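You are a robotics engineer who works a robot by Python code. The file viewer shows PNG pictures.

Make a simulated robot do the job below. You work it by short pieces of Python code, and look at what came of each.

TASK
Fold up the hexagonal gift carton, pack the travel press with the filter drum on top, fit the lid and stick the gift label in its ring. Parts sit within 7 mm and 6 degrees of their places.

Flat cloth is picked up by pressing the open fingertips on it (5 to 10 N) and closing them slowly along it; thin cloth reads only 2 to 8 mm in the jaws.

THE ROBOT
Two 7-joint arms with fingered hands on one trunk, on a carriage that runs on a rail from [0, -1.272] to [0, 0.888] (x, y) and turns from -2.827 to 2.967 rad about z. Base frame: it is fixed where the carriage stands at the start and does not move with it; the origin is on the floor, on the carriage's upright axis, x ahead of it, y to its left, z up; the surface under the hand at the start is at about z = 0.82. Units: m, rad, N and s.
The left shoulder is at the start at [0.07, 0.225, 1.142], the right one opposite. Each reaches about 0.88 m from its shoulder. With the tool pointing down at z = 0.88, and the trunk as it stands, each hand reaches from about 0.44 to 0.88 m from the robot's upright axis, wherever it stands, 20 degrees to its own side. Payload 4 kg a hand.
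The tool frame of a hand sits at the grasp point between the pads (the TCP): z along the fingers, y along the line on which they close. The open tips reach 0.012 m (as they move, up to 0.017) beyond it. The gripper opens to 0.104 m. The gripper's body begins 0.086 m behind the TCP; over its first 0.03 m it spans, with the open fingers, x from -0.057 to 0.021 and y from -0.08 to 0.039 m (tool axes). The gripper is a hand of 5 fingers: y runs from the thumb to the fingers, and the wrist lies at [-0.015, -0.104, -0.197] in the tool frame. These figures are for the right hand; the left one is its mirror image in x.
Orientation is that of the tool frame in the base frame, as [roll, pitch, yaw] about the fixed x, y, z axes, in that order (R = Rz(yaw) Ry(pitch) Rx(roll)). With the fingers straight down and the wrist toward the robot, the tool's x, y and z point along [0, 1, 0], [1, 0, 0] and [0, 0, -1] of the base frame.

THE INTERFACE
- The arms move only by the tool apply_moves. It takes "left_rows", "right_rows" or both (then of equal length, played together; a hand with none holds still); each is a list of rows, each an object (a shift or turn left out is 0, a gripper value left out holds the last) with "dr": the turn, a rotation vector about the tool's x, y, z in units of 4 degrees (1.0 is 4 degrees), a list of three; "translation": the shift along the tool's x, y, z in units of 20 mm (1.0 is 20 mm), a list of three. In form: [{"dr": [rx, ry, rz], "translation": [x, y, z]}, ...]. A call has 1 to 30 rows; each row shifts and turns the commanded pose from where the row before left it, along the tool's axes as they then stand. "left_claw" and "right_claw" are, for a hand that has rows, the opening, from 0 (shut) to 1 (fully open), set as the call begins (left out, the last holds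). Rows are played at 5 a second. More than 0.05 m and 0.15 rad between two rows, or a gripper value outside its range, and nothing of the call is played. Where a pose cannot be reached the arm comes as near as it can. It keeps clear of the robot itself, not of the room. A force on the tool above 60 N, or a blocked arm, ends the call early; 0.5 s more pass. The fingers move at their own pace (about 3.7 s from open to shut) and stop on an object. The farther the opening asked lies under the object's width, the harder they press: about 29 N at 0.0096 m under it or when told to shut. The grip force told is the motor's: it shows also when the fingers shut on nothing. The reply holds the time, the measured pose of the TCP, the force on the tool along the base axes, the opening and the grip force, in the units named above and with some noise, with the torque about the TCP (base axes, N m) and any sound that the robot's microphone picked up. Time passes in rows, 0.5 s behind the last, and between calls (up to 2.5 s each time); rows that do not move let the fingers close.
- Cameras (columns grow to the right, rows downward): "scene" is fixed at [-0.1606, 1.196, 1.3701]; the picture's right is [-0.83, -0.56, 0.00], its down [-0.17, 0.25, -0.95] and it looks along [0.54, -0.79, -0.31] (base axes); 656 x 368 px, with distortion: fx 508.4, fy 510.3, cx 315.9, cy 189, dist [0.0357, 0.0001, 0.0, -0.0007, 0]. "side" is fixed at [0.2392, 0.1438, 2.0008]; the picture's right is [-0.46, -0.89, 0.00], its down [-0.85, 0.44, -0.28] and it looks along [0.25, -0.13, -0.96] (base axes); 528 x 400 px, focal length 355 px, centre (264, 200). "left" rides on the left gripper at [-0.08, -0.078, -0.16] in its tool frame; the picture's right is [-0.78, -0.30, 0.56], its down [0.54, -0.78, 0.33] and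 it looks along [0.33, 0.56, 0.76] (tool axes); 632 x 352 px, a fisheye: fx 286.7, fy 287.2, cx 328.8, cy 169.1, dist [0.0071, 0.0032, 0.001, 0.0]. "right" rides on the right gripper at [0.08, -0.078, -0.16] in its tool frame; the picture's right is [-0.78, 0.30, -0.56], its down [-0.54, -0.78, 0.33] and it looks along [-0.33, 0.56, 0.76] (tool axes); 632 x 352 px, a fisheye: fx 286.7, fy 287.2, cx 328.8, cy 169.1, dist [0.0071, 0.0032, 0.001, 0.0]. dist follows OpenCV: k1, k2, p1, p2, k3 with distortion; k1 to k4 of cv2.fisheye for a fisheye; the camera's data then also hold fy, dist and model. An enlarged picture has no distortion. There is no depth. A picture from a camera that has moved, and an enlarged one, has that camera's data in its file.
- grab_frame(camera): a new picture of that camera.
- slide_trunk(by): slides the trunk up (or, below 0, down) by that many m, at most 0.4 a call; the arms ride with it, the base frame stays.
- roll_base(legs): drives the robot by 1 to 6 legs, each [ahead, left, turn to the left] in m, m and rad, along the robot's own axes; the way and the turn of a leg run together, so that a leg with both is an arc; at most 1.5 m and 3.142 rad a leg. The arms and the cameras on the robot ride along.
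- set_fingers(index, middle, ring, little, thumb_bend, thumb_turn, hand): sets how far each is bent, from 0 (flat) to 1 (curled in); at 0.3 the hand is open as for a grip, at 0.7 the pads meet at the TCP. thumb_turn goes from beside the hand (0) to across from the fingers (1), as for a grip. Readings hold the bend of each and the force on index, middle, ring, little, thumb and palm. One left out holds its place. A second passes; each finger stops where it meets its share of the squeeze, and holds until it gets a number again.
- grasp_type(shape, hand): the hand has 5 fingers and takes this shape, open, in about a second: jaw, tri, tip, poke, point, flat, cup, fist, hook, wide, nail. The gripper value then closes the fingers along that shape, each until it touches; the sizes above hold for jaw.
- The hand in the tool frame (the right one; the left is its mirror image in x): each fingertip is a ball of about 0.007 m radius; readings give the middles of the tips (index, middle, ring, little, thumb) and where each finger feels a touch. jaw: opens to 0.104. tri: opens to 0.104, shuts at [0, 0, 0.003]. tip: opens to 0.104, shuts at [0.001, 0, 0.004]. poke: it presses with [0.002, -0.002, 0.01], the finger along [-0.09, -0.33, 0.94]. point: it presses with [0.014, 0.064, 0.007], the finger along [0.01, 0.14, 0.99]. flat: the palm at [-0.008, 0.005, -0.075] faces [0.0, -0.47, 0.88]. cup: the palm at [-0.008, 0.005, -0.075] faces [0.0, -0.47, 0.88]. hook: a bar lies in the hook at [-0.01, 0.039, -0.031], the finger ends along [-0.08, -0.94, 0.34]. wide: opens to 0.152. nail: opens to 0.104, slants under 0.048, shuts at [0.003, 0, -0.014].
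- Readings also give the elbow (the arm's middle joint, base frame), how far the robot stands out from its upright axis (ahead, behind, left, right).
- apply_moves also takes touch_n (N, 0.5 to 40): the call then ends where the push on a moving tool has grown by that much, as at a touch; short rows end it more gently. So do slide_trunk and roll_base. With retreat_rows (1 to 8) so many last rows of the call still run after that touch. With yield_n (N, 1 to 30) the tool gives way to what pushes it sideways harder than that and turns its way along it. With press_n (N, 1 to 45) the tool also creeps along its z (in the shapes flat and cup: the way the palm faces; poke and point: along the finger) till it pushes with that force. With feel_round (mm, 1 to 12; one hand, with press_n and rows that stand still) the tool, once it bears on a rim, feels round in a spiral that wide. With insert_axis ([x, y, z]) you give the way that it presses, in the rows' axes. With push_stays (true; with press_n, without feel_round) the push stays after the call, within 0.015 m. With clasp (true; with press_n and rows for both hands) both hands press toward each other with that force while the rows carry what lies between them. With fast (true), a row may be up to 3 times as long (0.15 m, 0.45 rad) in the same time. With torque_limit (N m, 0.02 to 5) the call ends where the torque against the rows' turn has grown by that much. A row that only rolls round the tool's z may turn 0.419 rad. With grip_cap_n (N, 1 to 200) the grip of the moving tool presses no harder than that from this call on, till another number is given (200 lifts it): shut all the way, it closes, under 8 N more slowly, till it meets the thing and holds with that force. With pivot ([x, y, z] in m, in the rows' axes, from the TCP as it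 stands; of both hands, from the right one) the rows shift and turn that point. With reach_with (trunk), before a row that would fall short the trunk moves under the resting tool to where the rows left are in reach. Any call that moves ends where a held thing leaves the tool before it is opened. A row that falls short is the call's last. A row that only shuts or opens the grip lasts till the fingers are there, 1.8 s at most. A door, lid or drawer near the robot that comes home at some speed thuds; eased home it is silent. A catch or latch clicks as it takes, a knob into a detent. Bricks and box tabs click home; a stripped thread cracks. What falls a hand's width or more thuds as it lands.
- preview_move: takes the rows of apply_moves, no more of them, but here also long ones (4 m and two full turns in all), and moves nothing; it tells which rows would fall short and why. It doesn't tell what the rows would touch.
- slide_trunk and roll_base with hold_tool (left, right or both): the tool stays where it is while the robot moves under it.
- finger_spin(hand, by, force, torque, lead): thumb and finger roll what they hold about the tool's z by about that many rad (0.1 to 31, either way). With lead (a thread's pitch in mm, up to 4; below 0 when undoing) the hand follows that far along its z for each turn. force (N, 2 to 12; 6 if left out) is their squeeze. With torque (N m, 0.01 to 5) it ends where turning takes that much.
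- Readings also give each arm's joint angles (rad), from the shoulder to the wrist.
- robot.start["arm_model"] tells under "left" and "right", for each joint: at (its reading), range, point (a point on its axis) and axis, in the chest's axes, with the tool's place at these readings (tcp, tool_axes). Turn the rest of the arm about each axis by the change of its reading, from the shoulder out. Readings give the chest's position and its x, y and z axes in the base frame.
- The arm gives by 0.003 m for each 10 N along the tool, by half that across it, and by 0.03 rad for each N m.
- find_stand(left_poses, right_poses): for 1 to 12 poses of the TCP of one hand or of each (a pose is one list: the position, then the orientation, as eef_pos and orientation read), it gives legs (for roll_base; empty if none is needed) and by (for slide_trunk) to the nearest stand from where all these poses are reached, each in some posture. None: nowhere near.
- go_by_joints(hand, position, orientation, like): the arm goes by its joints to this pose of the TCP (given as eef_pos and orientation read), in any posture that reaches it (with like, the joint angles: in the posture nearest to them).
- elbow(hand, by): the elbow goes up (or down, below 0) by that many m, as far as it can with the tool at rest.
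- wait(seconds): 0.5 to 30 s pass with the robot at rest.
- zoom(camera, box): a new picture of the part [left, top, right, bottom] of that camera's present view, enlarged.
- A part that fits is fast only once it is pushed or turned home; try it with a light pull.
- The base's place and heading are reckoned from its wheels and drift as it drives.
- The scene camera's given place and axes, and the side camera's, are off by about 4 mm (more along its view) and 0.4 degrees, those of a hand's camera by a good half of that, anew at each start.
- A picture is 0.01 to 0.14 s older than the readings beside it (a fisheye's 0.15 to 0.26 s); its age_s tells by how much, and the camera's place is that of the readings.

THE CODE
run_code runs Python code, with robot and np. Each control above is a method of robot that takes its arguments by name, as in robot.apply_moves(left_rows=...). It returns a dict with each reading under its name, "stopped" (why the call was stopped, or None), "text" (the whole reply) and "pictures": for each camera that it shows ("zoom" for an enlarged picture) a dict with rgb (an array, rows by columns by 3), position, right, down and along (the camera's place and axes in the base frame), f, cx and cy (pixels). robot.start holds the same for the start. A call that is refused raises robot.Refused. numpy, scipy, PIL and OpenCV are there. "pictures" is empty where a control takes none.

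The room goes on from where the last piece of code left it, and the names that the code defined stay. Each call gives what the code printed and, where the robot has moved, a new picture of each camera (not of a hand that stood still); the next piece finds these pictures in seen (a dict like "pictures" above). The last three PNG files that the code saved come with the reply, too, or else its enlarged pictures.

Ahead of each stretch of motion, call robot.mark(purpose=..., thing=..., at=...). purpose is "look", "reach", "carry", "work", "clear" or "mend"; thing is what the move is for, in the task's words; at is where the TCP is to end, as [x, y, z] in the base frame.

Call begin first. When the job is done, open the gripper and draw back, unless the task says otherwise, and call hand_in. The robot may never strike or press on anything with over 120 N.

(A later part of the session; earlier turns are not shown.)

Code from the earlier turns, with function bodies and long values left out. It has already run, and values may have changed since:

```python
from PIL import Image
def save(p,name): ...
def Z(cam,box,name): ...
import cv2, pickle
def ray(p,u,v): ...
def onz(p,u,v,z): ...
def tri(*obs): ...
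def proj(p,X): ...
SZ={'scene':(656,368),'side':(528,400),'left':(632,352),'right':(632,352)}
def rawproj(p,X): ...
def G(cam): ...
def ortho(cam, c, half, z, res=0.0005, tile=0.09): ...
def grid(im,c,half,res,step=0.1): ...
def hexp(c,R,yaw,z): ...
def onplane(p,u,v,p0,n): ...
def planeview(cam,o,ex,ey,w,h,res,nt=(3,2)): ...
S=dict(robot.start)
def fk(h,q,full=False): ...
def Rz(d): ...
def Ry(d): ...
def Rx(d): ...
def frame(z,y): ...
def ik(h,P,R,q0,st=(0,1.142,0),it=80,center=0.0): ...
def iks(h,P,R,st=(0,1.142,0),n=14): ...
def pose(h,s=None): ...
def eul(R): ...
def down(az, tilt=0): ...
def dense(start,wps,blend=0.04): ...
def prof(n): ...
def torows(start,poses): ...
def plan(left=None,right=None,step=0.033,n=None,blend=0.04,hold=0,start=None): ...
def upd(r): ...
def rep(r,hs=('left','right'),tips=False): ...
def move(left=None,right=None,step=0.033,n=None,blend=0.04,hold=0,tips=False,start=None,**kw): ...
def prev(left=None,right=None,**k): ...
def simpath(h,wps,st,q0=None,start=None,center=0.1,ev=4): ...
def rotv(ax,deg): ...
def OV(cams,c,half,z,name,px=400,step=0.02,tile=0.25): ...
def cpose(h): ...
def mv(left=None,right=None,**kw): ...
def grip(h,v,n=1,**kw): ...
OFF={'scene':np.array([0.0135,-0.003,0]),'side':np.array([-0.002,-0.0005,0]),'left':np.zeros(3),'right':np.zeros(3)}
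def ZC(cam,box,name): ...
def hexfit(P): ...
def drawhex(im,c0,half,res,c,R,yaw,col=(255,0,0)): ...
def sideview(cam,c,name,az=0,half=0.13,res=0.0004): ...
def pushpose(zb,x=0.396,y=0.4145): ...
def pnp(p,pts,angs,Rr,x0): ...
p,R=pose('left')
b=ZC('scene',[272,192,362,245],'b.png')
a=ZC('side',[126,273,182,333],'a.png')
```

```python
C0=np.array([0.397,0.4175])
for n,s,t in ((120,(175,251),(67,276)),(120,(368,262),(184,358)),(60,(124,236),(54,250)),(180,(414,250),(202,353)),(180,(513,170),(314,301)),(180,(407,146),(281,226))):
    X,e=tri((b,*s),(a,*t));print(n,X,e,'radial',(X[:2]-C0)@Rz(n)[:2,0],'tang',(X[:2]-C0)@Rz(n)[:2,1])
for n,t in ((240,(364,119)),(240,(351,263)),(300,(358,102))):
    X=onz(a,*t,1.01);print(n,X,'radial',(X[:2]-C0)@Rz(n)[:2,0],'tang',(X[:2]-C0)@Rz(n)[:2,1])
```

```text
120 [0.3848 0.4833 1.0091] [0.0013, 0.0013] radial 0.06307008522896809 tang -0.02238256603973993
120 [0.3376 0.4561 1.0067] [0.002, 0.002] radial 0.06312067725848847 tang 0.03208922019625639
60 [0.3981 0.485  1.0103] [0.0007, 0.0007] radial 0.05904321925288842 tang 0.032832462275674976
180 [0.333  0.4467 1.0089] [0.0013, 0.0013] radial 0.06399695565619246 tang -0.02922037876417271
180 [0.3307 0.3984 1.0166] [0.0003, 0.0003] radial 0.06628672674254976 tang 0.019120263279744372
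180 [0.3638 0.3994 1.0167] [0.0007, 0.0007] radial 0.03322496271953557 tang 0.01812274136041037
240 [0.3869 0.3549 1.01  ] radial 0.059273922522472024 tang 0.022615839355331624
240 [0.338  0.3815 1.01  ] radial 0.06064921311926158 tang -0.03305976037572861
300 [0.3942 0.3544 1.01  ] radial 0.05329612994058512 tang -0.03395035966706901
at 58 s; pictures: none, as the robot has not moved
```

```python
p,R=cpose('left')
robot.mark(purpose='clear',thing='hexagonal gift carton',at=(p+[-0.004,0,0.17]).tolist())
r=mv(left=[(p+[-0.002,0,0.02],R),(p+[-0.004,0,0.17],R)],n=9)
robot.mark(purpose='reach',thing='travel press',at=[0.52,0.157,0.931])
r=upd(robot.grasp_type(shape='tip',hand='left'));rep(r,['left'],True)
WL=[([0.49,0.21,1.07],down(-30,8)),([0.52,0.157,0.975],down(-30))]
prev(left=WL)
b=ZC('scene',[250,190,380,300],'b.png')
```

```text
t 60.6 stopped: None chest [0.0004, 0.3061, 1.3399]
  >> right_touch: [[0.0063, 0.0222, 0.0041], [-0.0069, 0.0227, 0.004], -, -, [0.0009, -0.0361, 0.0027]]
  >> left joints allow a turn about the tool's z of: [2.793, -1.745]
left [0.3321, 0.4019, 1.1194] [-2.086, -0.059, 1.58] F [-0.3, -0.7, 0.9] T [0.02, -0.01, -0.01] open 0.157 grip 0.0 [0.0, 0.1, 0.1, 0.1, 0.1, 0.0]
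    q [1.408, 0.618, -1.478, 1.955, 1.838, -1.761, 1.396] elbow [0.3547, 0.7115, 1.2967]
   err left [ 0.0004  0.0006 -0.0006] [-0.2  0.2  0.2]
t 61.5 stopped: None chest [0.0005, 0.3063, 1.3399]
  >> right_touch: [[0.0071, 0.0223, 0.0043], [-0.007, 0.0232, 0.0038], -, -, [0.0005, -0.0363, 0.0032]]
left [0.3323, 0.4021, 1.119] [-2.086, -0.059, 1.582] F [-0.4, 0.6, -0.2] T [0.0, 0.01, 0.0] open 0.0919 grip 0.1 [0.0, 0.1, 0.0, 0.0, 0.0, 0.1]
    q [1.407, 0.618, -1.478, 1.955, 1.836, -1.761, 1.396] elbow [0.3547, 0.7115, 1.2967]
     tip [0.31, 0.9, 0.91, 0.93, 0.34, 0.98] [[0.0001, 0.058, 0.0023], [0.0087, -0.0025, -0.0419], [0.0251, -0.0069, -0.0483], [0.0357, -0.0077, -0.0573], [0.0004, -0.0601, 0.0018]]
15 every row is in reach
left fingertips at the last pose, as now bent (base frame): [[0.569, 0.127, 0.974], [0.521, 0.165, 1.019], [0.525, 0.182, 1.026], [0.529, 0.192, 1.036], [0.468, 0.186, 0.974]]
at 62 s; pictures: scene, left, side, b.png
```

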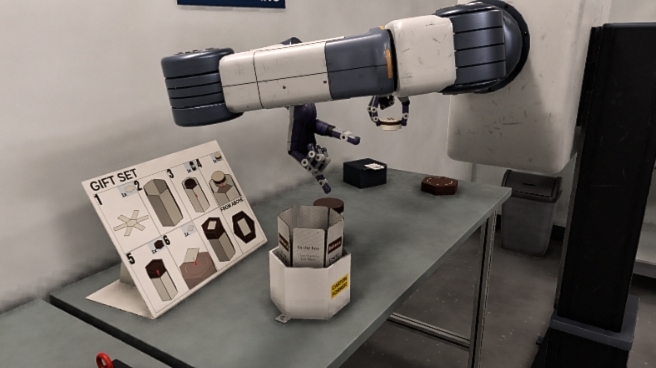

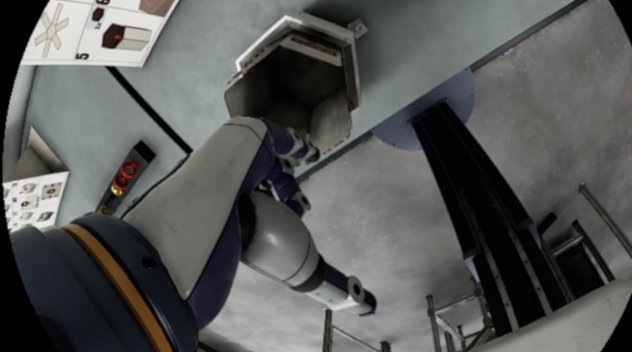

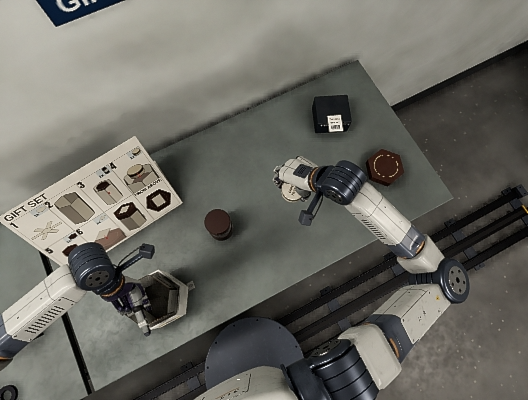

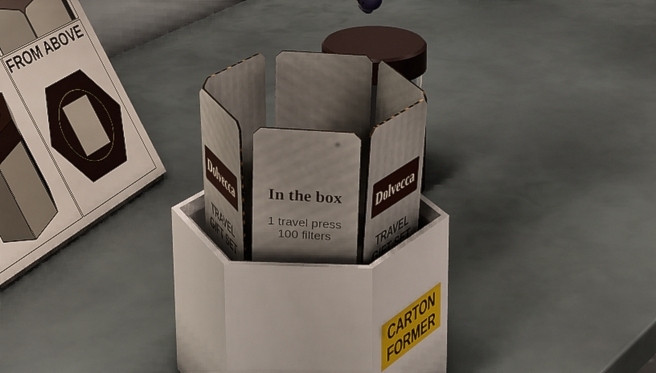

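```python
r=mv(left=WL,left_claw=1.0,tips=True)
OV(['left','right'],(0.52,0.157),0.06,0.937,'a.png')
OV(['side','scene'],(0.397,0.4175),0.1,1.009,'b.png',px=600)
sideview('scene',[0.52-0.0135,0.16,0.95],'c.png',az=33)
```

```text
t 67.1 stopped: None chest [0.0006, 0.3061, 1.3399]
  >> right_touch: [[0.0063, 0.0215, 0.0038], [-0.0064, 0.0226, 0.0045], -, -, [0.0002, -0.0356, 0.0027]]
  >> left joints allow a turn about the tool's z of: [1.92, -1.222]
left [0.5175, 0.1548, 0.9742] [-3.141, -0.001, 1.039] F [-0.3, 0.3, 0.7] T [0.01, 0.04, 0.0] open 0.091 grip 0.0 [0.0, 0.1, 0.0, 0.1, 0.1, 0.1]
    q [1.251, 0.063, -1.712, 1.51, 0.661, -1.079, 1.169] elbow [0.3925, 0.5333, 1.2331]
     tip [0.31, 0.93, 0.95, 0.96, 0.34, 0.97] [[0.0001, 0.058, 0.0023], [0.0089, -0.0036, -0.0466], [0.0249, -0.0076, -0.055], [0.0358, -0.008, -0.0618], [0.0004, -0.0601, 0.0018]]
   err left [-0.0025 -0.0022 -0.0008] [ 0.1  0.  -0.5]
at 68 s; pictures: scene, left, side, a.png, b.png, c.png
```

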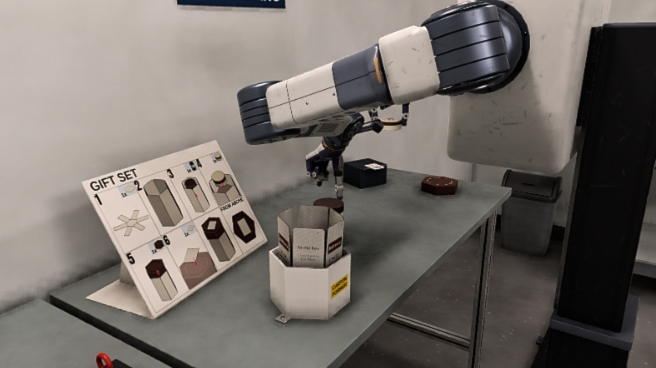

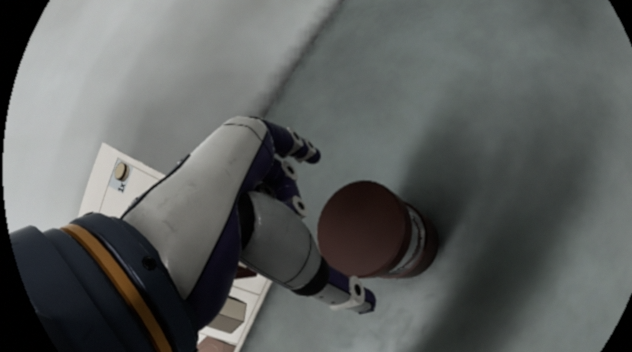

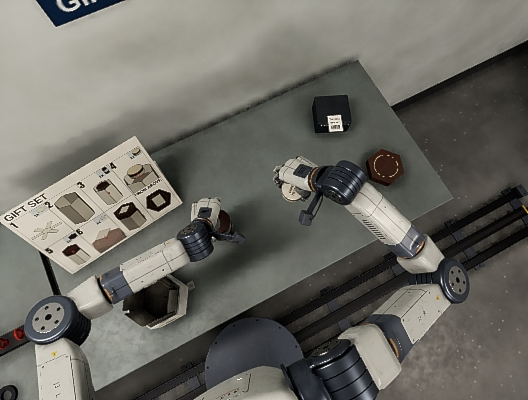

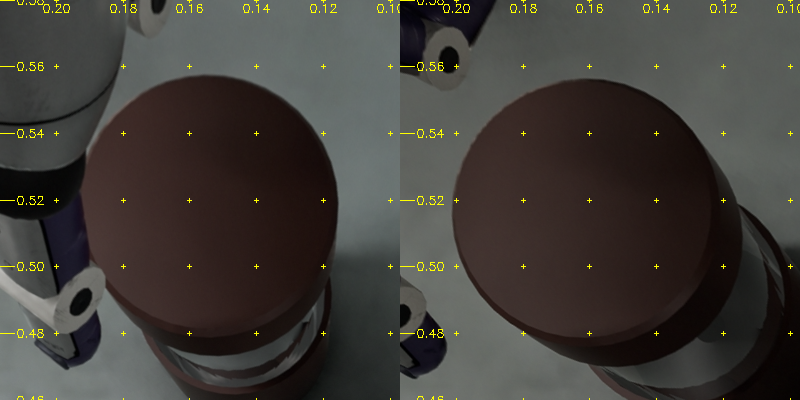

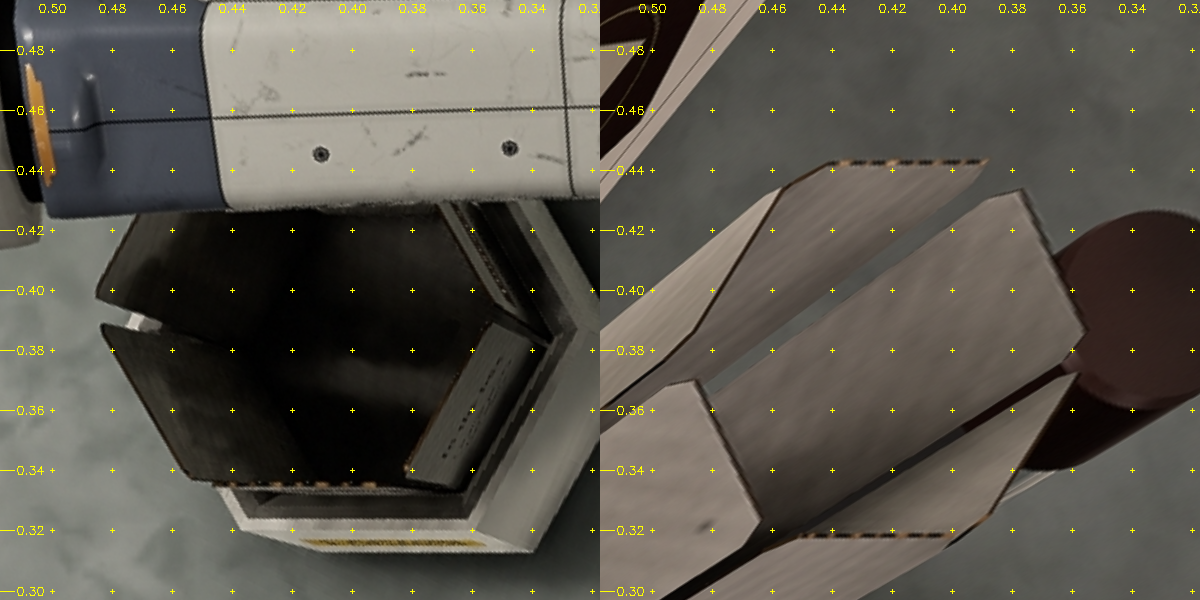

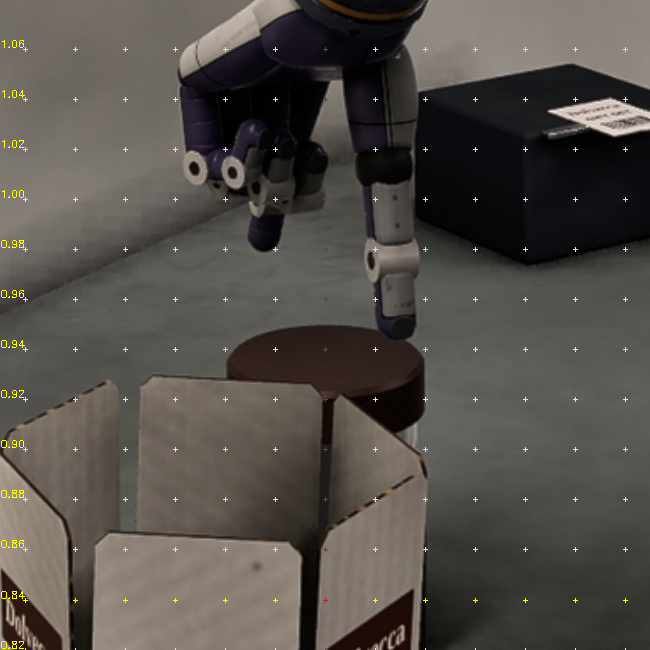

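```python
r=mv(left=[([0.5188,0.155,0.928],down(-30))],n=4)
r=grip('left',0.0,grip_cap_n=20)
OV(['left'],(0.52,0.157),0.06,0.937,'a.png')
```

```text
t 71.4 stopped: None chest [0.0006, 0.3065, 1.3424]
  >> right_touch: [[0.0061, 0.0219, 0.0037], [-0.0065, 0.0233, 0.0044], -, -, [-0.0002, -0.0359, 0.0029]]
  >> left joints allow a turn about the tool's z of: [0.698, -1.047]
left [0.5196, 0.1557, 0.9283] [-3.141, -0.001, 1.051] F [0.1, 0.3, 0.0] T [0.01, 0.01, -0.01] open 0.091 grip 0.0 [0.1, 0.1, 0.1, 0.0, 0.1, 0.0]
    q [1.182, 0.04, -1.754, 1.419, 0.593, -1.005, 1.189] elbow [0.3829, 0.527, 1.2085]
   err left [0.0008 0.0007 0.0003] [0.1 0.  0.2]
t 72.9 stopped: None chest [0.0004, 0.3063, 1.3423]
  >> left_mean force: [-0.07, 0.04, 0.06]
  >> left_touch: [[0.0012, 0.0381, 0.0038], -, -, -, [-0.0006, -0.0405, 0.0022]]
  >> right_mean force: [-0.02, -0.08, -0.26]
  >> right_touch: [[0.0062, 0.0224, 0.0037], [-0.0073, 0.0224, 0.0032], -, -, [0.0007, -0.0357, 0.003]]
  >> left joints allow a turn about the tool's z of: [0.698, -1.047]
left [0.5192, 0.1553, 0.9286] [-3.141, 0.001, 1.049] F [-0.7, 0.1, -0.2] T [-0.02, -0.04, -0.01] open 0.075 grip 20.2 [18.8, 0.1, 0.0, 0.0, 19.0, 0.0]
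    q [1.182, 0.04, -1.754, 1.421, 0.592, -1.005, 1.19] elbow [0.3829, 0.527, 1.2085]
     tip [0.43, 0.97, 0.99, 1.0, 0.4, 1.0] [[-0.0002, 0.0415, 0.0043], [0.0087, -0.0038, -0.0531], [0.0248, -0.0073, -0.0606], [0.0365, -0.0084, -0.0669], [0.0002, -0.0461, 0.003]]
at 73 s; pictures: scene, left, side, a.png
```

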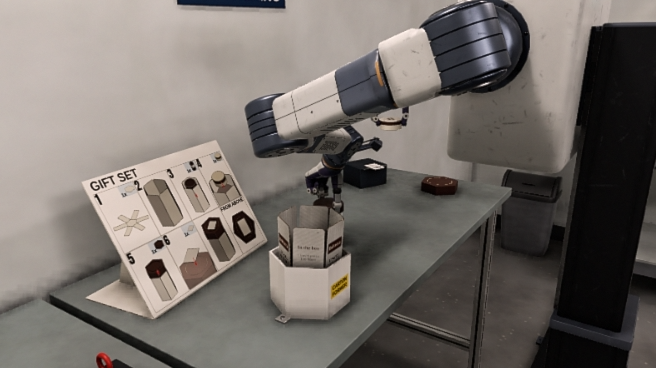

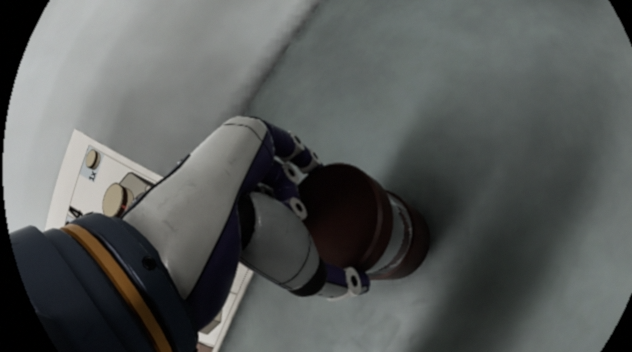

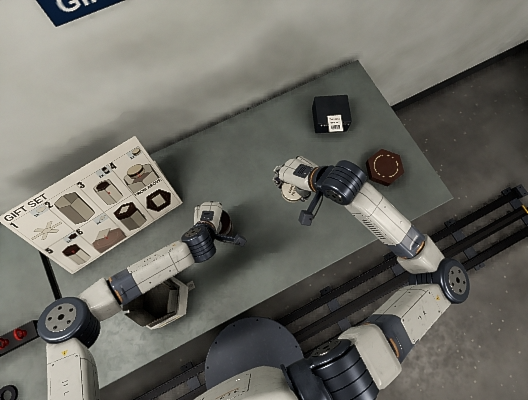

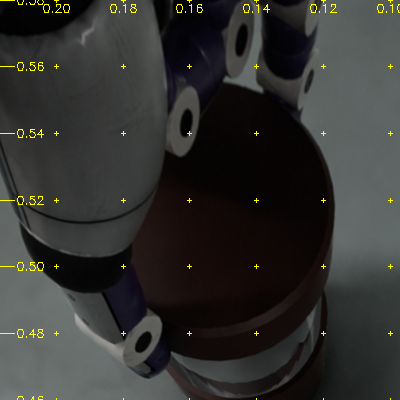

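```python
def ok(left=None,right=None,**k):
    st={h:cpose(h) for h,w in (('left',left),('right',right)) if w is not None}
    rows,PP=plan(left,right,start=st,**k);t=robot.preview_move(**rows)['text']
    good='every row is in reach' in t
    if not good: print(t)
    return good
robot.mark(purpose='carry',thing='travel press',at=[0.397,0.416,0.971])
WL=[([0.515,0.165,1.08],down(-30)),([0.47,0.27,1.15],down(-30)),([0.397,0.416,1.14],down(-30))]
if ok(left=WL):
    r=mv(left=WL,step=0.026,hold=2,tips=True)
    b=ZC('scene',[230,110,400,270],'b.png')
    OV(['left'],(0.397,0.4175),0.1,1.010,'a.png',px=600)
```

```text
t 77.5 stopped: None chest [0.0003, 0.3065, 1.3387]
  >> left_mean force: [0.02, 0.35, -2.28]
  >> left_touch: [[0.0004, 0.0377, 0.0041], -, -, -, [0.0009, -0.041, 0.0036]]
  >> right_mean force: [0.11, -0.07, 0.1]
  >> right_touch: [[0.0076, 0.0221, 0.0044], [-0.0073, 0.0226, 0.0034], -, -, [0.0006, -0.0357, 0.0047]]
  >> left joints allow a turn about the tool's z of: [4.014, 0.0]
left [0.3951, 0.4162, 1.1389] [-3.141, 0.001, 1.049] F [0.6, 0.2, -2.5] T [-0.05, 0.02, 0.0] open 0.0726 grip 20.2 [19.2, 0.1, 0.0, 0.0, 19.2, 0.1]
    q [1.503, 0.962, -1.51, 2.496, 0.991, -1.274, 1.087] elbow [0.2812, 0.7988, 1.3265]
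     tip [0.43, 1.0, 1.0, 1.0, 0.43, 1.0] [[-0.0002, 0.0415, 0.0043], [0.0086, -0.0026, -0.0585], [0.0252, -0.0038, -0.0655], [0.0375, -0.0051, -0.0719], [0.0014, -0.0461, 0.0028]]
   err left [-0.0019  0.0002 -0.0011] [-0.   0.1  0.1]
at 78 s; pictures: scene, left, side, b.png, a.png
```

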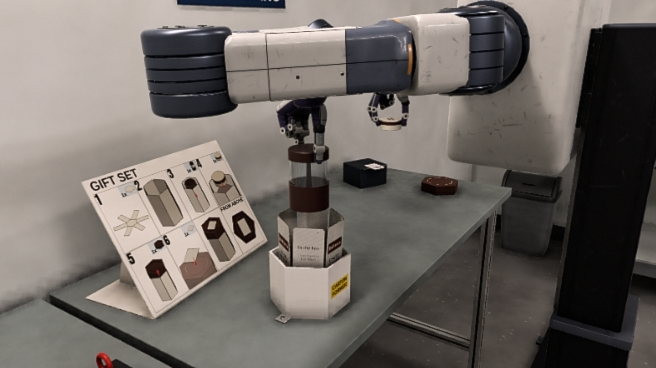

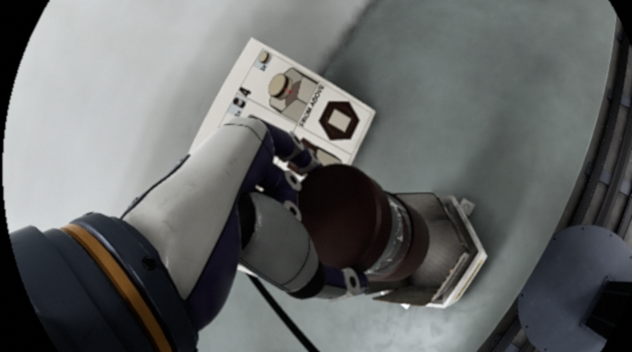

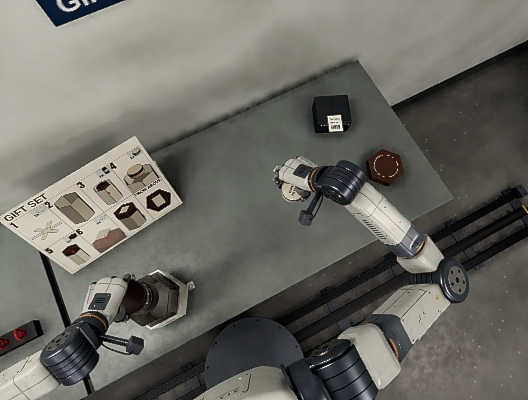

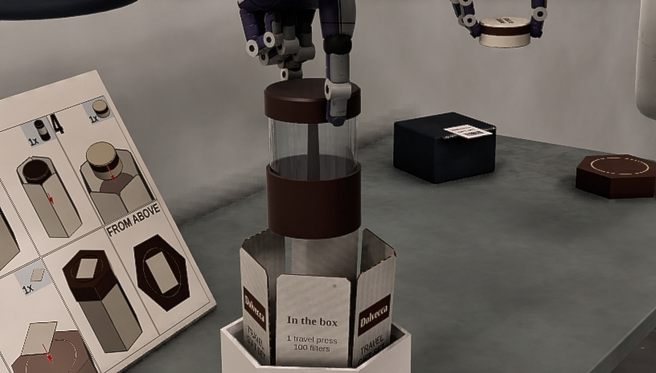

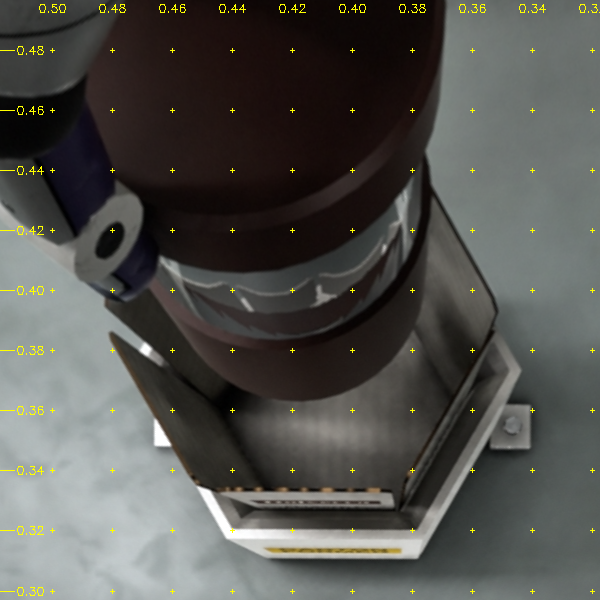

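```python
def circ(c,r,n=48):
    a=np.linspace(0,2*np.pi,n,endpoint=False);return np.array(c)+np.stack([r*np.cos(a),r*np.sin(a),0*a],1)
def overlay(cam,curves,pad=6,gain=1.0,focus=None):
    p0=G(cam);p0['position']=np.array(p0['position'])+OFF[cam];W,H=SZ[cam]
    uv=rawproj(p0,np.vstack(focus if focus is not None else curves));lo=uv.min(0)-pad;hi=uv.max(0)+pad
    p=ZC(cam,[int(max(0,lo[0])),int(max(0,lo[1])),int(min(W,hi[0])),int(min(H,hi[1]))],'t.jpg')
    im=(255*(np.asarray(p['rgb'])/255.)**(1/gain)).astype(np.uint8).copy()
    for k,cv in enumerate(curves):
        for u,v in proj(p,cv): cv2.circle(im,(int(round((u-.5)*16)),int(round((v-.5)*16))),16 if len(cv)>8 else 28,[(255,0,0),(0,255,0),(0,160,255),(255,255,0)][k%4],-1,cv2.LINE_AA,4)
    return im,p
p,R=pose('left');c=p+R@[0.0006,-0.0017,0];print(c)
cur=[hexp(C0,0.0838,np.radians(29.9),0.93),circ(c+[0,0,-0.108],0.04),circ(c+[0,0,0.006],0.04)]
for cam,n in (('left','a'),('side','b'),('scene','c')): Image.fromarray(overlay(cam,cur,gain=1.5)[0]).save(n+'.png')
```

```text
[0.3939 0.4176 1.1389]
at 78 s; pictures: a.png, b.png, c.png
```

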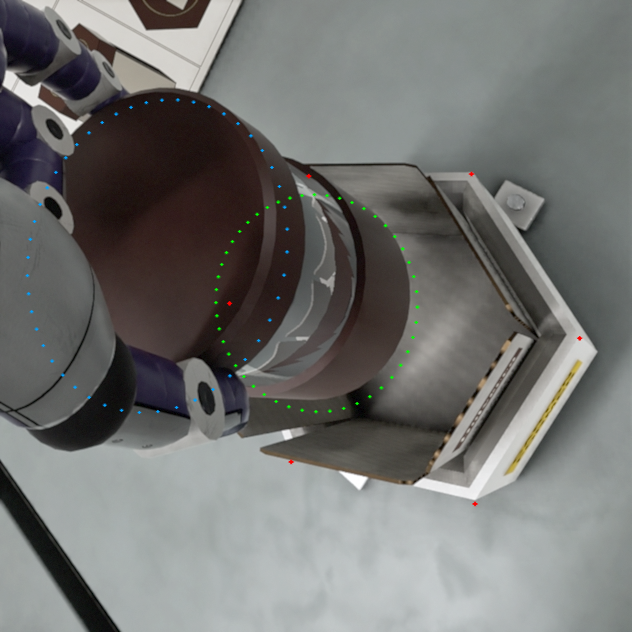

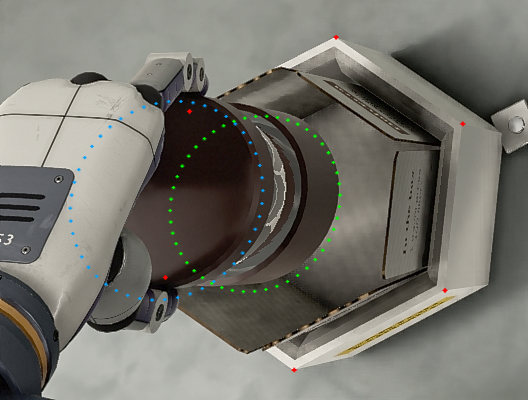

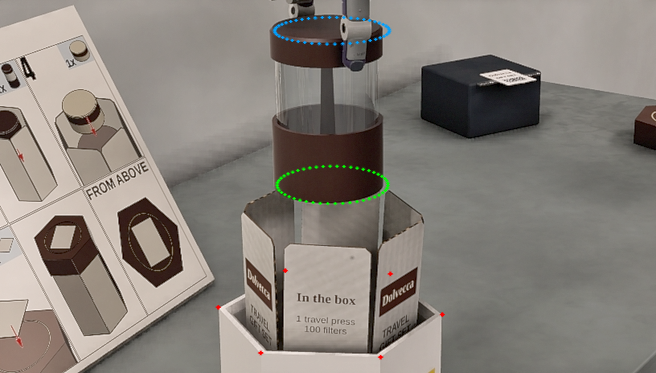

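```python
p,R=cpose('left');print(p)
r=move(left=[([p[0],p[1],1.02],R)],start={'left':(p,R)},n=7)
p,R=cpose('left');print(p)
r=move(left=[([p[0],p[1],0.964],R)],start={'left':(p,R)},n=12,touch_n=3.0,tips=True)
b=ZC('scene',[250,160,380,280],'b.png')
```

```text
[0.3949 0.4156 1.1401]
t 79.4 stopped: None chest [-0.0008, 0.3065, 1.3401]
  >> left_touch: [[0.0008, 0.0382, 0.0038], -, -, -, [-0.0011, -0.041, 0.0025]]
  >> right_touch: [[0.0066, 0.0212, 0.0042], [-0.007, 0.0232, 0.0033], -, -, [0.0007, -0.0354, 0.0032]]
  >> left joints allow a turn about the tool's z of: [4.189, -1.745]
left [0.3968, 0.4139, 1.0203] [-3.141, 0.001, 1.051] F [0.0, 0.2, -2.6] T [-0.05, -0.02, 0.01] open 0.0727 grip 19.7 [19.2, 0.0, 0.0, 0.1, 19.3, 0.1]
    q [1.216, 0.937, -1.693, 2.396, 0.543, -1.133, 1.143] elbow [0.2704, 0.7933, 1.2634]
   err left [ 0.0019 -0.0017  0.0003] [-0.  -0.   0.1]
[0.3956 0.416  1.0202]
t 82.3 stopped: None chest [-0.0008, 0.3064, 1.3401]
  >> left_touch: [[0.0003, 0.0375, 0.0037], -, -, -, [0.001, -0.0413, 0.0034]]
  >> right_touch: [[0.0072, 0.0221, 0.0041], [-0.0078, 0.0231, 0.0043], -, -, [0.0007, -0.0359, 0.0028]]
  >> left joints allow a turn about the tool's z of: [0.873, -1.745]
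left [0.3967, 0.416, 0.9652] [-3.141, 0.001, 1.049] F [0.4, 0.5, -1.5] T [0.01, 0.02, -0.06] open 0.0726 grip 19.9 [19.4, 0.0, 0.1, 0.0, 19.6, 0.0]
    q [1.086, 0.918, -1.731, 2.304, 0.38, -1.056, 1.162] elbow [0.2668, 0.7899, 1.2339]
     tip [0.43, 1.0, 1.0, 1.0, 0.42, 1.0] [[-0.0005, 0.0409, 0.004], [0.0086, -0.0026, -0.0585], [0.0252, -0.0038, -0.0655], [0.0375, -0.0051, -0.0719], [0.0013, -0.0457, 0.0028]]
   err left [0.0011 0.     0.0012] [ 0.   0.  -0.1]
at 82 s; pictures: scene, left, side, b.png
```

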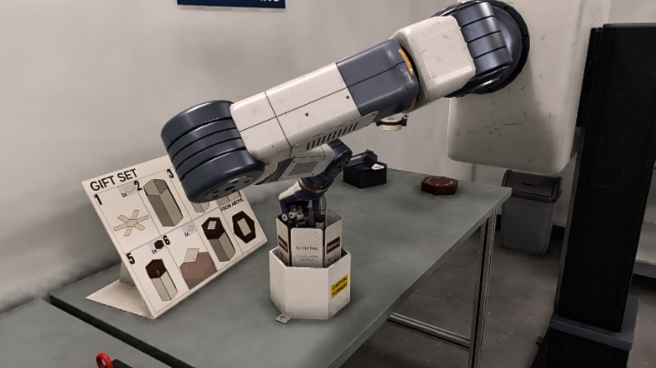

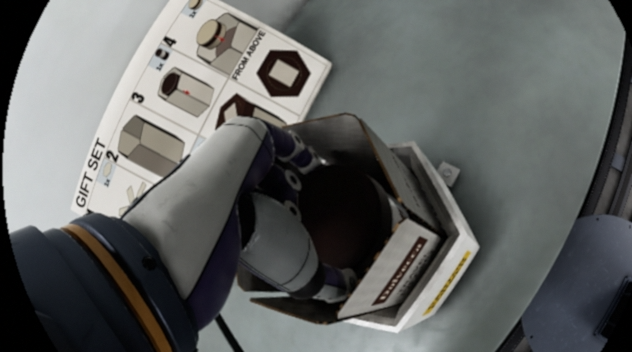

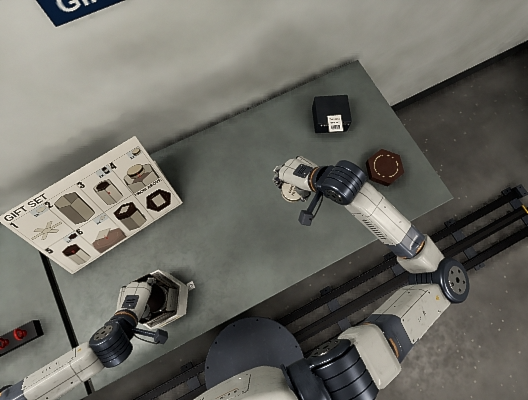

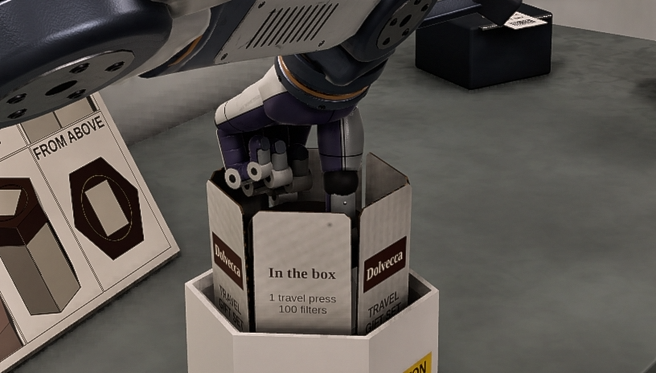

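```python
p,R=cpose('left');print(p)
robot.mark(purpose='carry',thing='travel press',at=[0.396,0.416,0.93])
r=move(left=[([p[0],p[1],0.926],R)],start={'left':(p,R)},n=10,touch_n=4.5,tips=True)
b=ZC('scene',[250,180,380,300],'b.png');a=ZC('left',[220,100,500,350],'a.png')
```

```text
[0.3956 0.4163 0.964 ]
t 85.1 stopped: stopped in row 10 (left hand): the force on the tool changed by as much as was asked; the commanded pose now lies on the row's line, as far along as the tool got chest [0.0002, 0.3068, 1.342]
  >> left_touch: [[-0.0002, 0.0388, 0.0036], -, -, -, [-0.0006, -0.041, 0.0028]]
  >> right_touch: [[0.0064, 0.0221, 0.0039], [-0.0068, 0.0243, 0.0042], -, -, [0.0011, -0.036, 0.0026]]
  >> left joints allow a turn about the tool's z of: [0.873, -1.222]
  >> stopped in row 10 (left hand): the force on the tool changed by as much as was asked; the commanded pose now lies on the row's line, as far along as the tool got
left [0.3962, 0.4154, 0.9295] [-3.141, -0.001, 1.049] F [-1.1, -1.2, -1.8] T [-0.05, 0.03, 0.0] open 0.0727 grip 19.8 [19.6, 0.1, 0.1, 0.0, 19.5, 0.0]
    q [1.016, 0.89, -1.761, 2.227, 0.283, -1.0, 1.19] elbow [0.2618, 0.7844, 1.2211]
     tip [0.43, 1.0, 1.0, 1.0, 0.42, 0.99] [[-0.0001, 0.0416, 0.0041], [0.0086, -0.0026, -0.0585], [0.0252, -0.0038, -0.0655], [0.0375, -0.0051, -0.0719], [-0.0016, -0.0459, 0.0028]]
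   err left [ 0.0006 -0.0009  0.0035] [ 0.1 -0.1 -0. ]
at 85 s; pictures: scene, left, side, b.png, a.png
```

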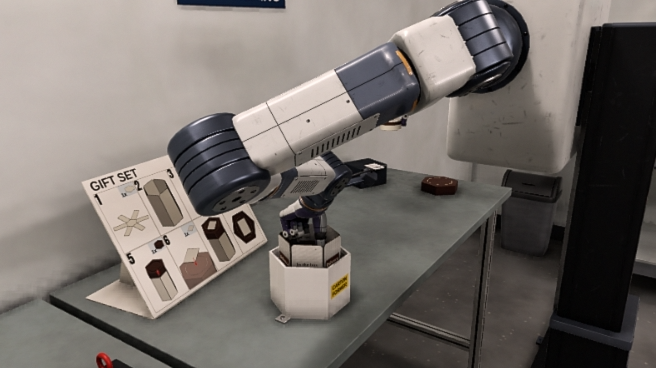

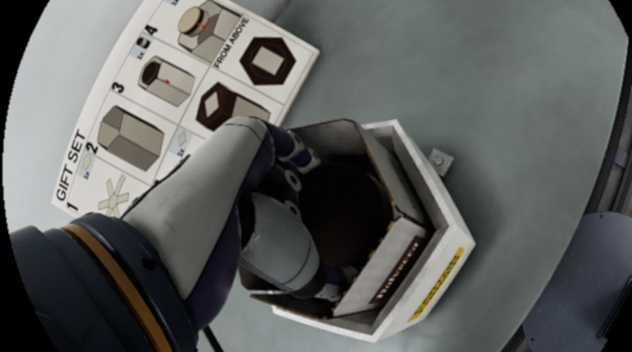

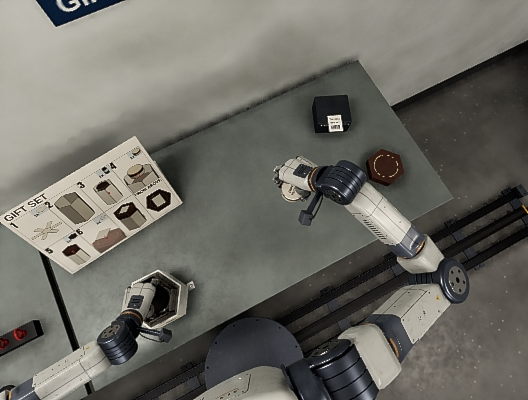

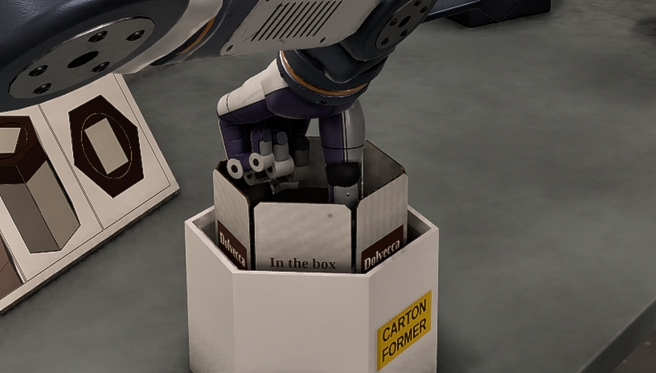

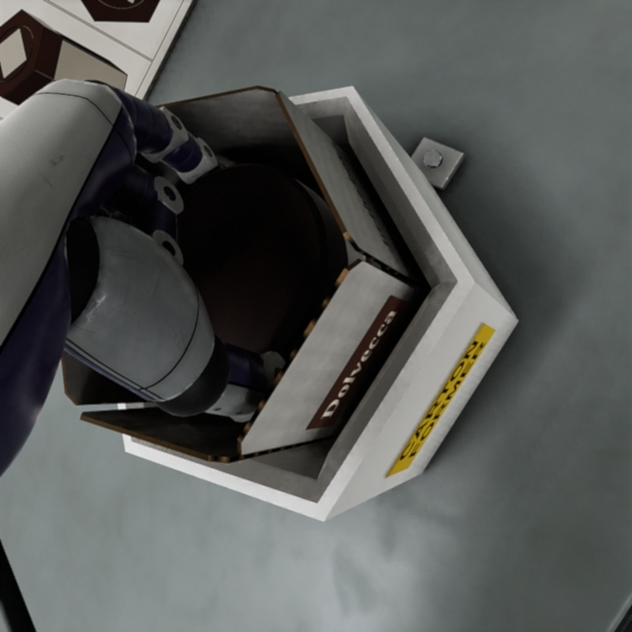

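```python
robot.mark(purpose='clear',thing='travel press',at=[0.395,0.415,1.02])
r=grip('left',0.8,n=2)
```

```text
t 86.7 stopped: None chest [0.0, 0.3067, 1.3421]
  >> left_mean force: [0.04, -0.19, -0.29]
  >> right_mean force: [0.06, 0.14, -0.19]
  >> right_touch: [[0.0054, 0.0223, 0.004], [-0.0072, 0.0237, 0.0038], -, -, [0.0014, -0.0361, 0.0027]]
  >> left joints allow a turn about the tool's z of: [0.873, -1.222]
left [0.3941, 0.4172, 0.9289] [-3.141, 0.001, 1.049] F [-0.2, -0.6, 0.1] T [-0.01, -0.01, -0.01] open 0.0822 grip 0.1 [0.1, 0.0, 0.0, 0.0, 0.0, 0.0]
    q [1.014, 0.894, -1.761, 2.227, 0.281, -0.998, 1.189] elbow [0.2637, 0.785, 1.2193]
     tip [0.38, 0.95, 0.98, 0.99, 0.38, 0.98] [[-0.0002, 0.0481, 0.0048], [0.0093, -0.0039, -0.0497], [0.0248, -0.0059, -0.0594], [0.0361, -0.0073, -0.0651], [-0.0001, -0.0497, 0.0034]]
at 87 s; pictures: scene, left, side
```

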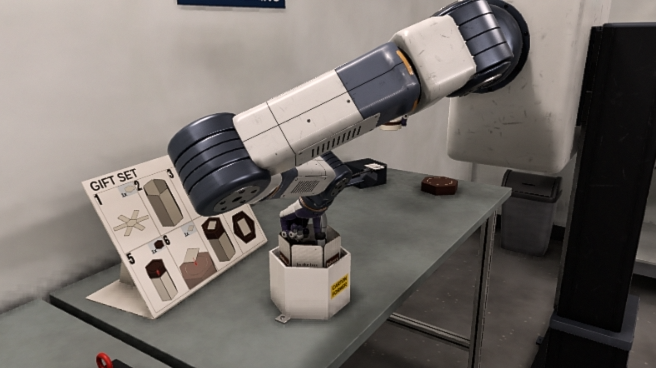

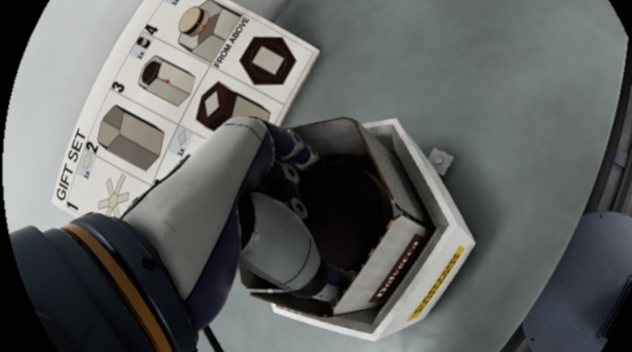

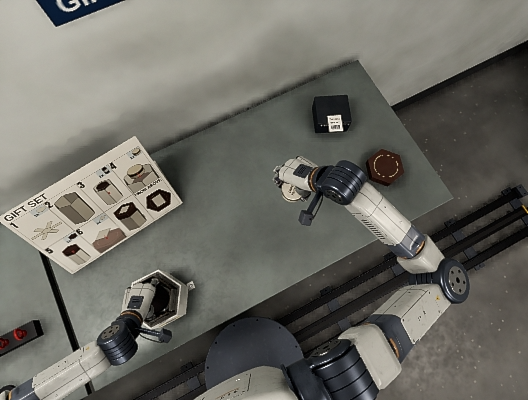

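```python
p,R=cpose('left')
r=move(left=[(p+[0,0,0.07],R)],start={'left':(p,R)},n=6)
robot.mark(purpose='carry',thing='filter drum',at=[0.401,0.419,0.958])
WL=[([0.40,0.47,1.06],down(-30)),([0.44,0.65,1.14],down(-30))]
WR=[([0.44,0.15,1.10],down(30)),([0.402,0.40,1.05],down(30)),([0.402,0.42,1.015],down(30))]
rows,PP=plan(WL,WR);print([round(float(np.linalg.norm(a[0]-b[0])),2) for a,b in zip(PP['left'],PP['right'])])
OV(['left'],(0.397,0.4175),0.1,0.9385,'c.png',px=500)
if ok(left=WL,right=WR):
    r=mv(left=WL,right=WR,tips=True)
    p,R=pose('right');c=p+R@[0.0,-0.0062,0];print(c)
    cur=[hexp(C0,0.0838,np.radians(29.9),0.93),circ(c+[0,0,-0.02],0.03),circ([*C0,0.936],0.04)]
    Image.fromarray(np.hstack([overlay(cam,cur,gain=1.6)[0] for cam in ('left','right')])).save('a.png')
    Image.fromarray(np.hstack([overlay(cam,cur,gain=1.6)[0][:373] for cam in ('side','scene')])).save('b.png')
```

```text
t 88.3 stopped: None chest [0.0001, 0.3066, 1.3421]
  >> right_touch: [[0.0057, 0.0215, 0.0041], [-0.007, 0.0236, 0.0038], -, -, [0.0002, -0.036, 0.0036]]
  >> left joints allow a turn about the tool's z of: [4.189, -1.745]
left [0.3955, 0.4164, 0.9993] [-3.141, -0.001, 1.049] F [0.0, -1.3, 0.0] T [0.01, -0.03, 0.0] open 0.0818 grip 0.1 [0.1, 0.1, 0.0, 0.1, 0.0, 0.0]
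    q [1.134, 0.939, -1.684, 2.367, 0.471, -1.108, 1.133] elbow [0.266, 0.7914, 1.2506]
   err left [-0.0005  0.0004  0.0001] [ 0.1 -0.1 -0. ]
[0.48, 0.47, 0.44, 0.42, 0.4, 0.38, 0.36, 0.35, 0.33, 0.31, 0.3, 0.29, 0.27, 0.26, 0.25, 0.25, 0.26, 0.26]
t 92.3 stopped: None chest [0.0001, 0.3066, 1.3421]
  >> right_touch: [[0.0064, 0.0222, 0.0032], [-0.0078, 0.0242, 0.0026], -, -, [-0.0003, -0.0363, 0.0034]]
  >> left joints allow a turn about the tool's z of: [3.316, -2.443]
  >> right joints allow a turn about the tool's z of: [0.524, -4.014]
left [0.4398, 0.6506, 1.1391] [-3.141, 0.001, 1.051] F [-0.1, -0.2, 0.1] T [-0.04, -0.01, 0.02] open 0.0818 grip 0.0 [0.1, 0.0, 0.0, 0.0, 0.0, 0.1]
    q [1.454, 1.607, -1.473, 2.183, 1.522, -0.909, 0.07] elbow [0.077, 0.8722, 1.3403]
     tip [0.38, 0.93, 0.95, 0.96, 0.38, 0.98] [[-0.0002, 0.0481, 0.0048], [0.0098, -0.0043, -0.0466], [0.0249, -0.0072, -0.054], [0.0354, -0.0084, -0.0615], [-0.0001, -0.0497, 0.0034]]
right [0.405, 0.4222, 1.0122] [3.137, 0.001, 2.095] F [-0.4, 0.0, 0.3] T [0.0, 0.0, -0.01] open 0.052 grip 10.1 [5.0, 5.2, 0.1, 0.1, 9.3, 0.0]
    q [0.679, 0.106, -1.216, 1.988, 0.227, -1.623, 0.846] elbow [0.2892, 0.0646, 1.0779]
     tri [0.55, 0.54, 1.0, 1.0, 0.47, 1.0] [[0.0088, 0.0269, 0.0042], [-0.0092, 0.0283, 0.0026], [-0.0242, -0.0051, -0.0647], [-0.0364, -0.0053, -0.071], [0.0006, -0.0405, 0.0032]]
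   err left [-0.0002  0.0006 -0.0009] [-0.   0.1  0.2]
   err right [ 0.003   0.0022 -0.0028] [ 0.1 -0.3  0. ]
[0.3996 0.4191 1.0122]
at 92 s; pictures: scene, right, left, side, c.png, a.png, b.png
```

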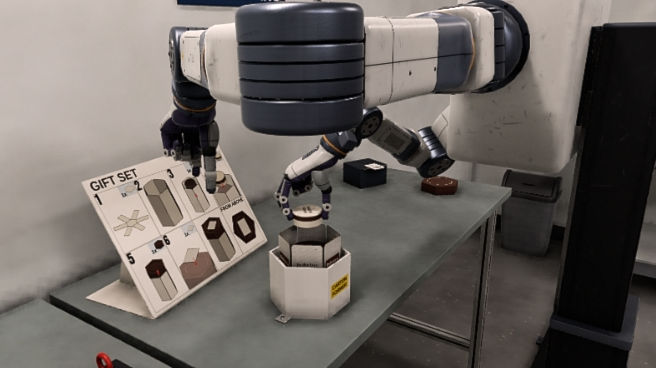

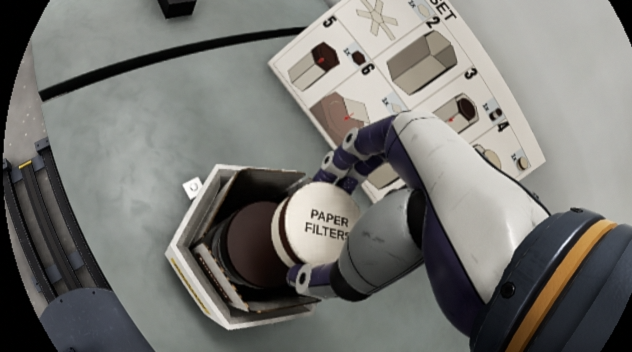

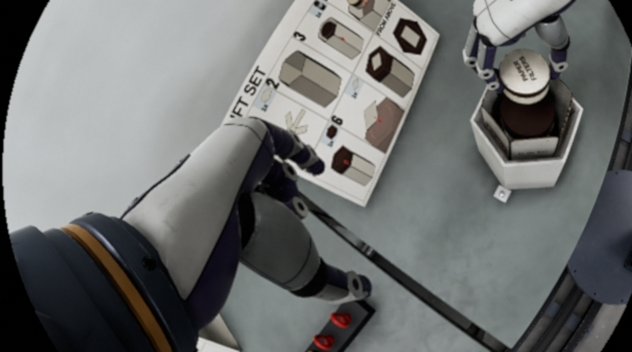

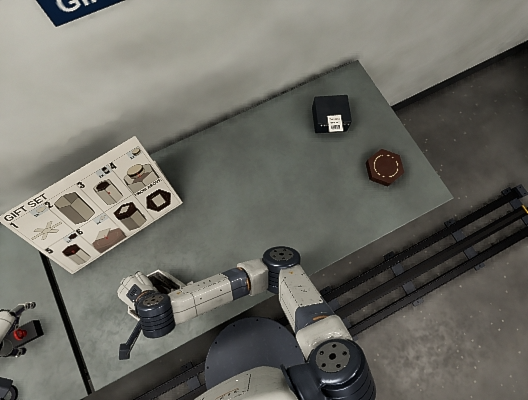

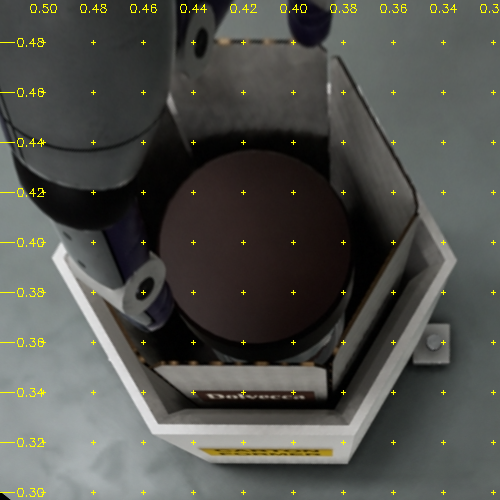

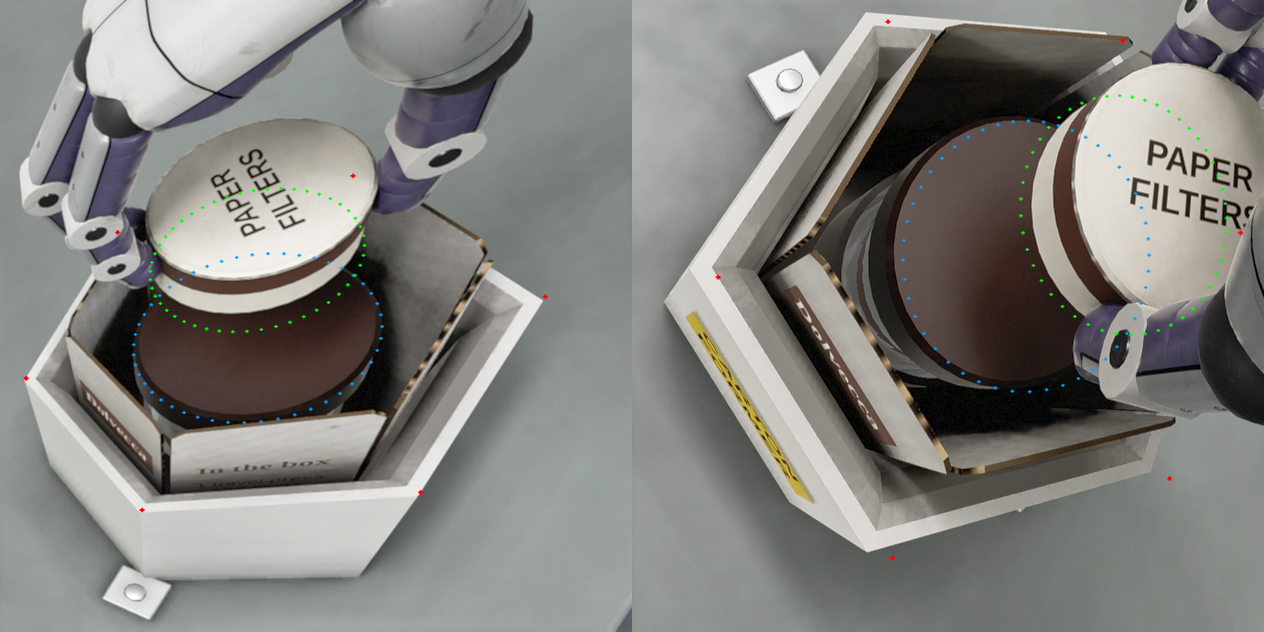

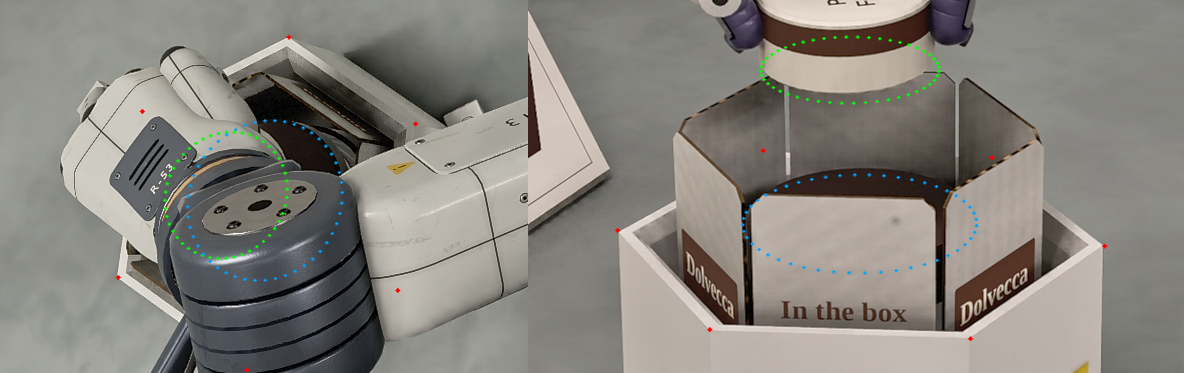

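```python
p,R=cpose('right');print(p)
t=p+[-0.004,-0.0025,0]
r=move(right=[([t[0],t[1],1.0],down(30)),([t[0],t[1],0.953],down(30))],start={'right':(p,R)},n=13,blend=0.005,touch_n=2.5,tips=True)
p,R=pose('right');c=p+R@[0.0,-0.0062,0];print(c)
cur=[hexp(C0,0.0838,np.radians(29.9),0.93),circ([*C0,0.966],0.03)]
Image.fromarray(np.hstack([overlay(cam,cur,gain=1.6)[0] for cam in ('left','right')])).save('a.png')
Image.fromarray(overlay('scene',cur,gain=1.6,pad=12)[0]).save('b.png')
```

```text
[0.4019 0.4201 1.015 ]
t 95.7 stopped: stopped in row 13 (right hand): the force on the tool changed by as much as was asked; the commanded pose now lies on the row's line, as far along as the tool got chest [-0.0002, 0.3067, 1.342]
  >> right_touch: [[0.007, 0.0222, 0.0034], [-0.0067, 0.0244, 0.003], -, -, [-0.0001, -0.0356, 0.0033]]
  >> right joints allow a turn about the tool's z of: [0.873, -3.84]
  >> stopped in row 13 (right hand): the force on the tool changed by as much as was asked; the commanded pose now lies on the row's line, as far along as the tool got
right [0.3985, 0.4183, 0.9591] [-3.141, 0.001, 2.096] F [0.5, -0.4, 1.9] T [0.03, -0.02, 0.02] open 0.0513 grip 9.7 [4.5, 5.0, 0.0, 0.1, 9.0, 0.0]
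    q [0.6, 0.148, -1.269, 1.923, 0.152, -1.492, 0.857] elbow [0.2622, 0.0476, 1.0639]
     tri [0.55, 0.54, 1.0, 1.0, 0.48, 1.0] [[0.0087, 0.0259, 0.0038], [-0.0092, 0.0283, 0.0026], [-0.0242, -0.0051, -0.0647], [-0.0364, -0.0053, -0.071], [0.0006, -0.0405, 0.0032]]
   err right [0.0006 0.0007 0.0061] [-0.1  0.   0.1]
[0.3931 0.4152 0.9591]
at 96 s; pictures: scene, right, side, a.png, b.png
```

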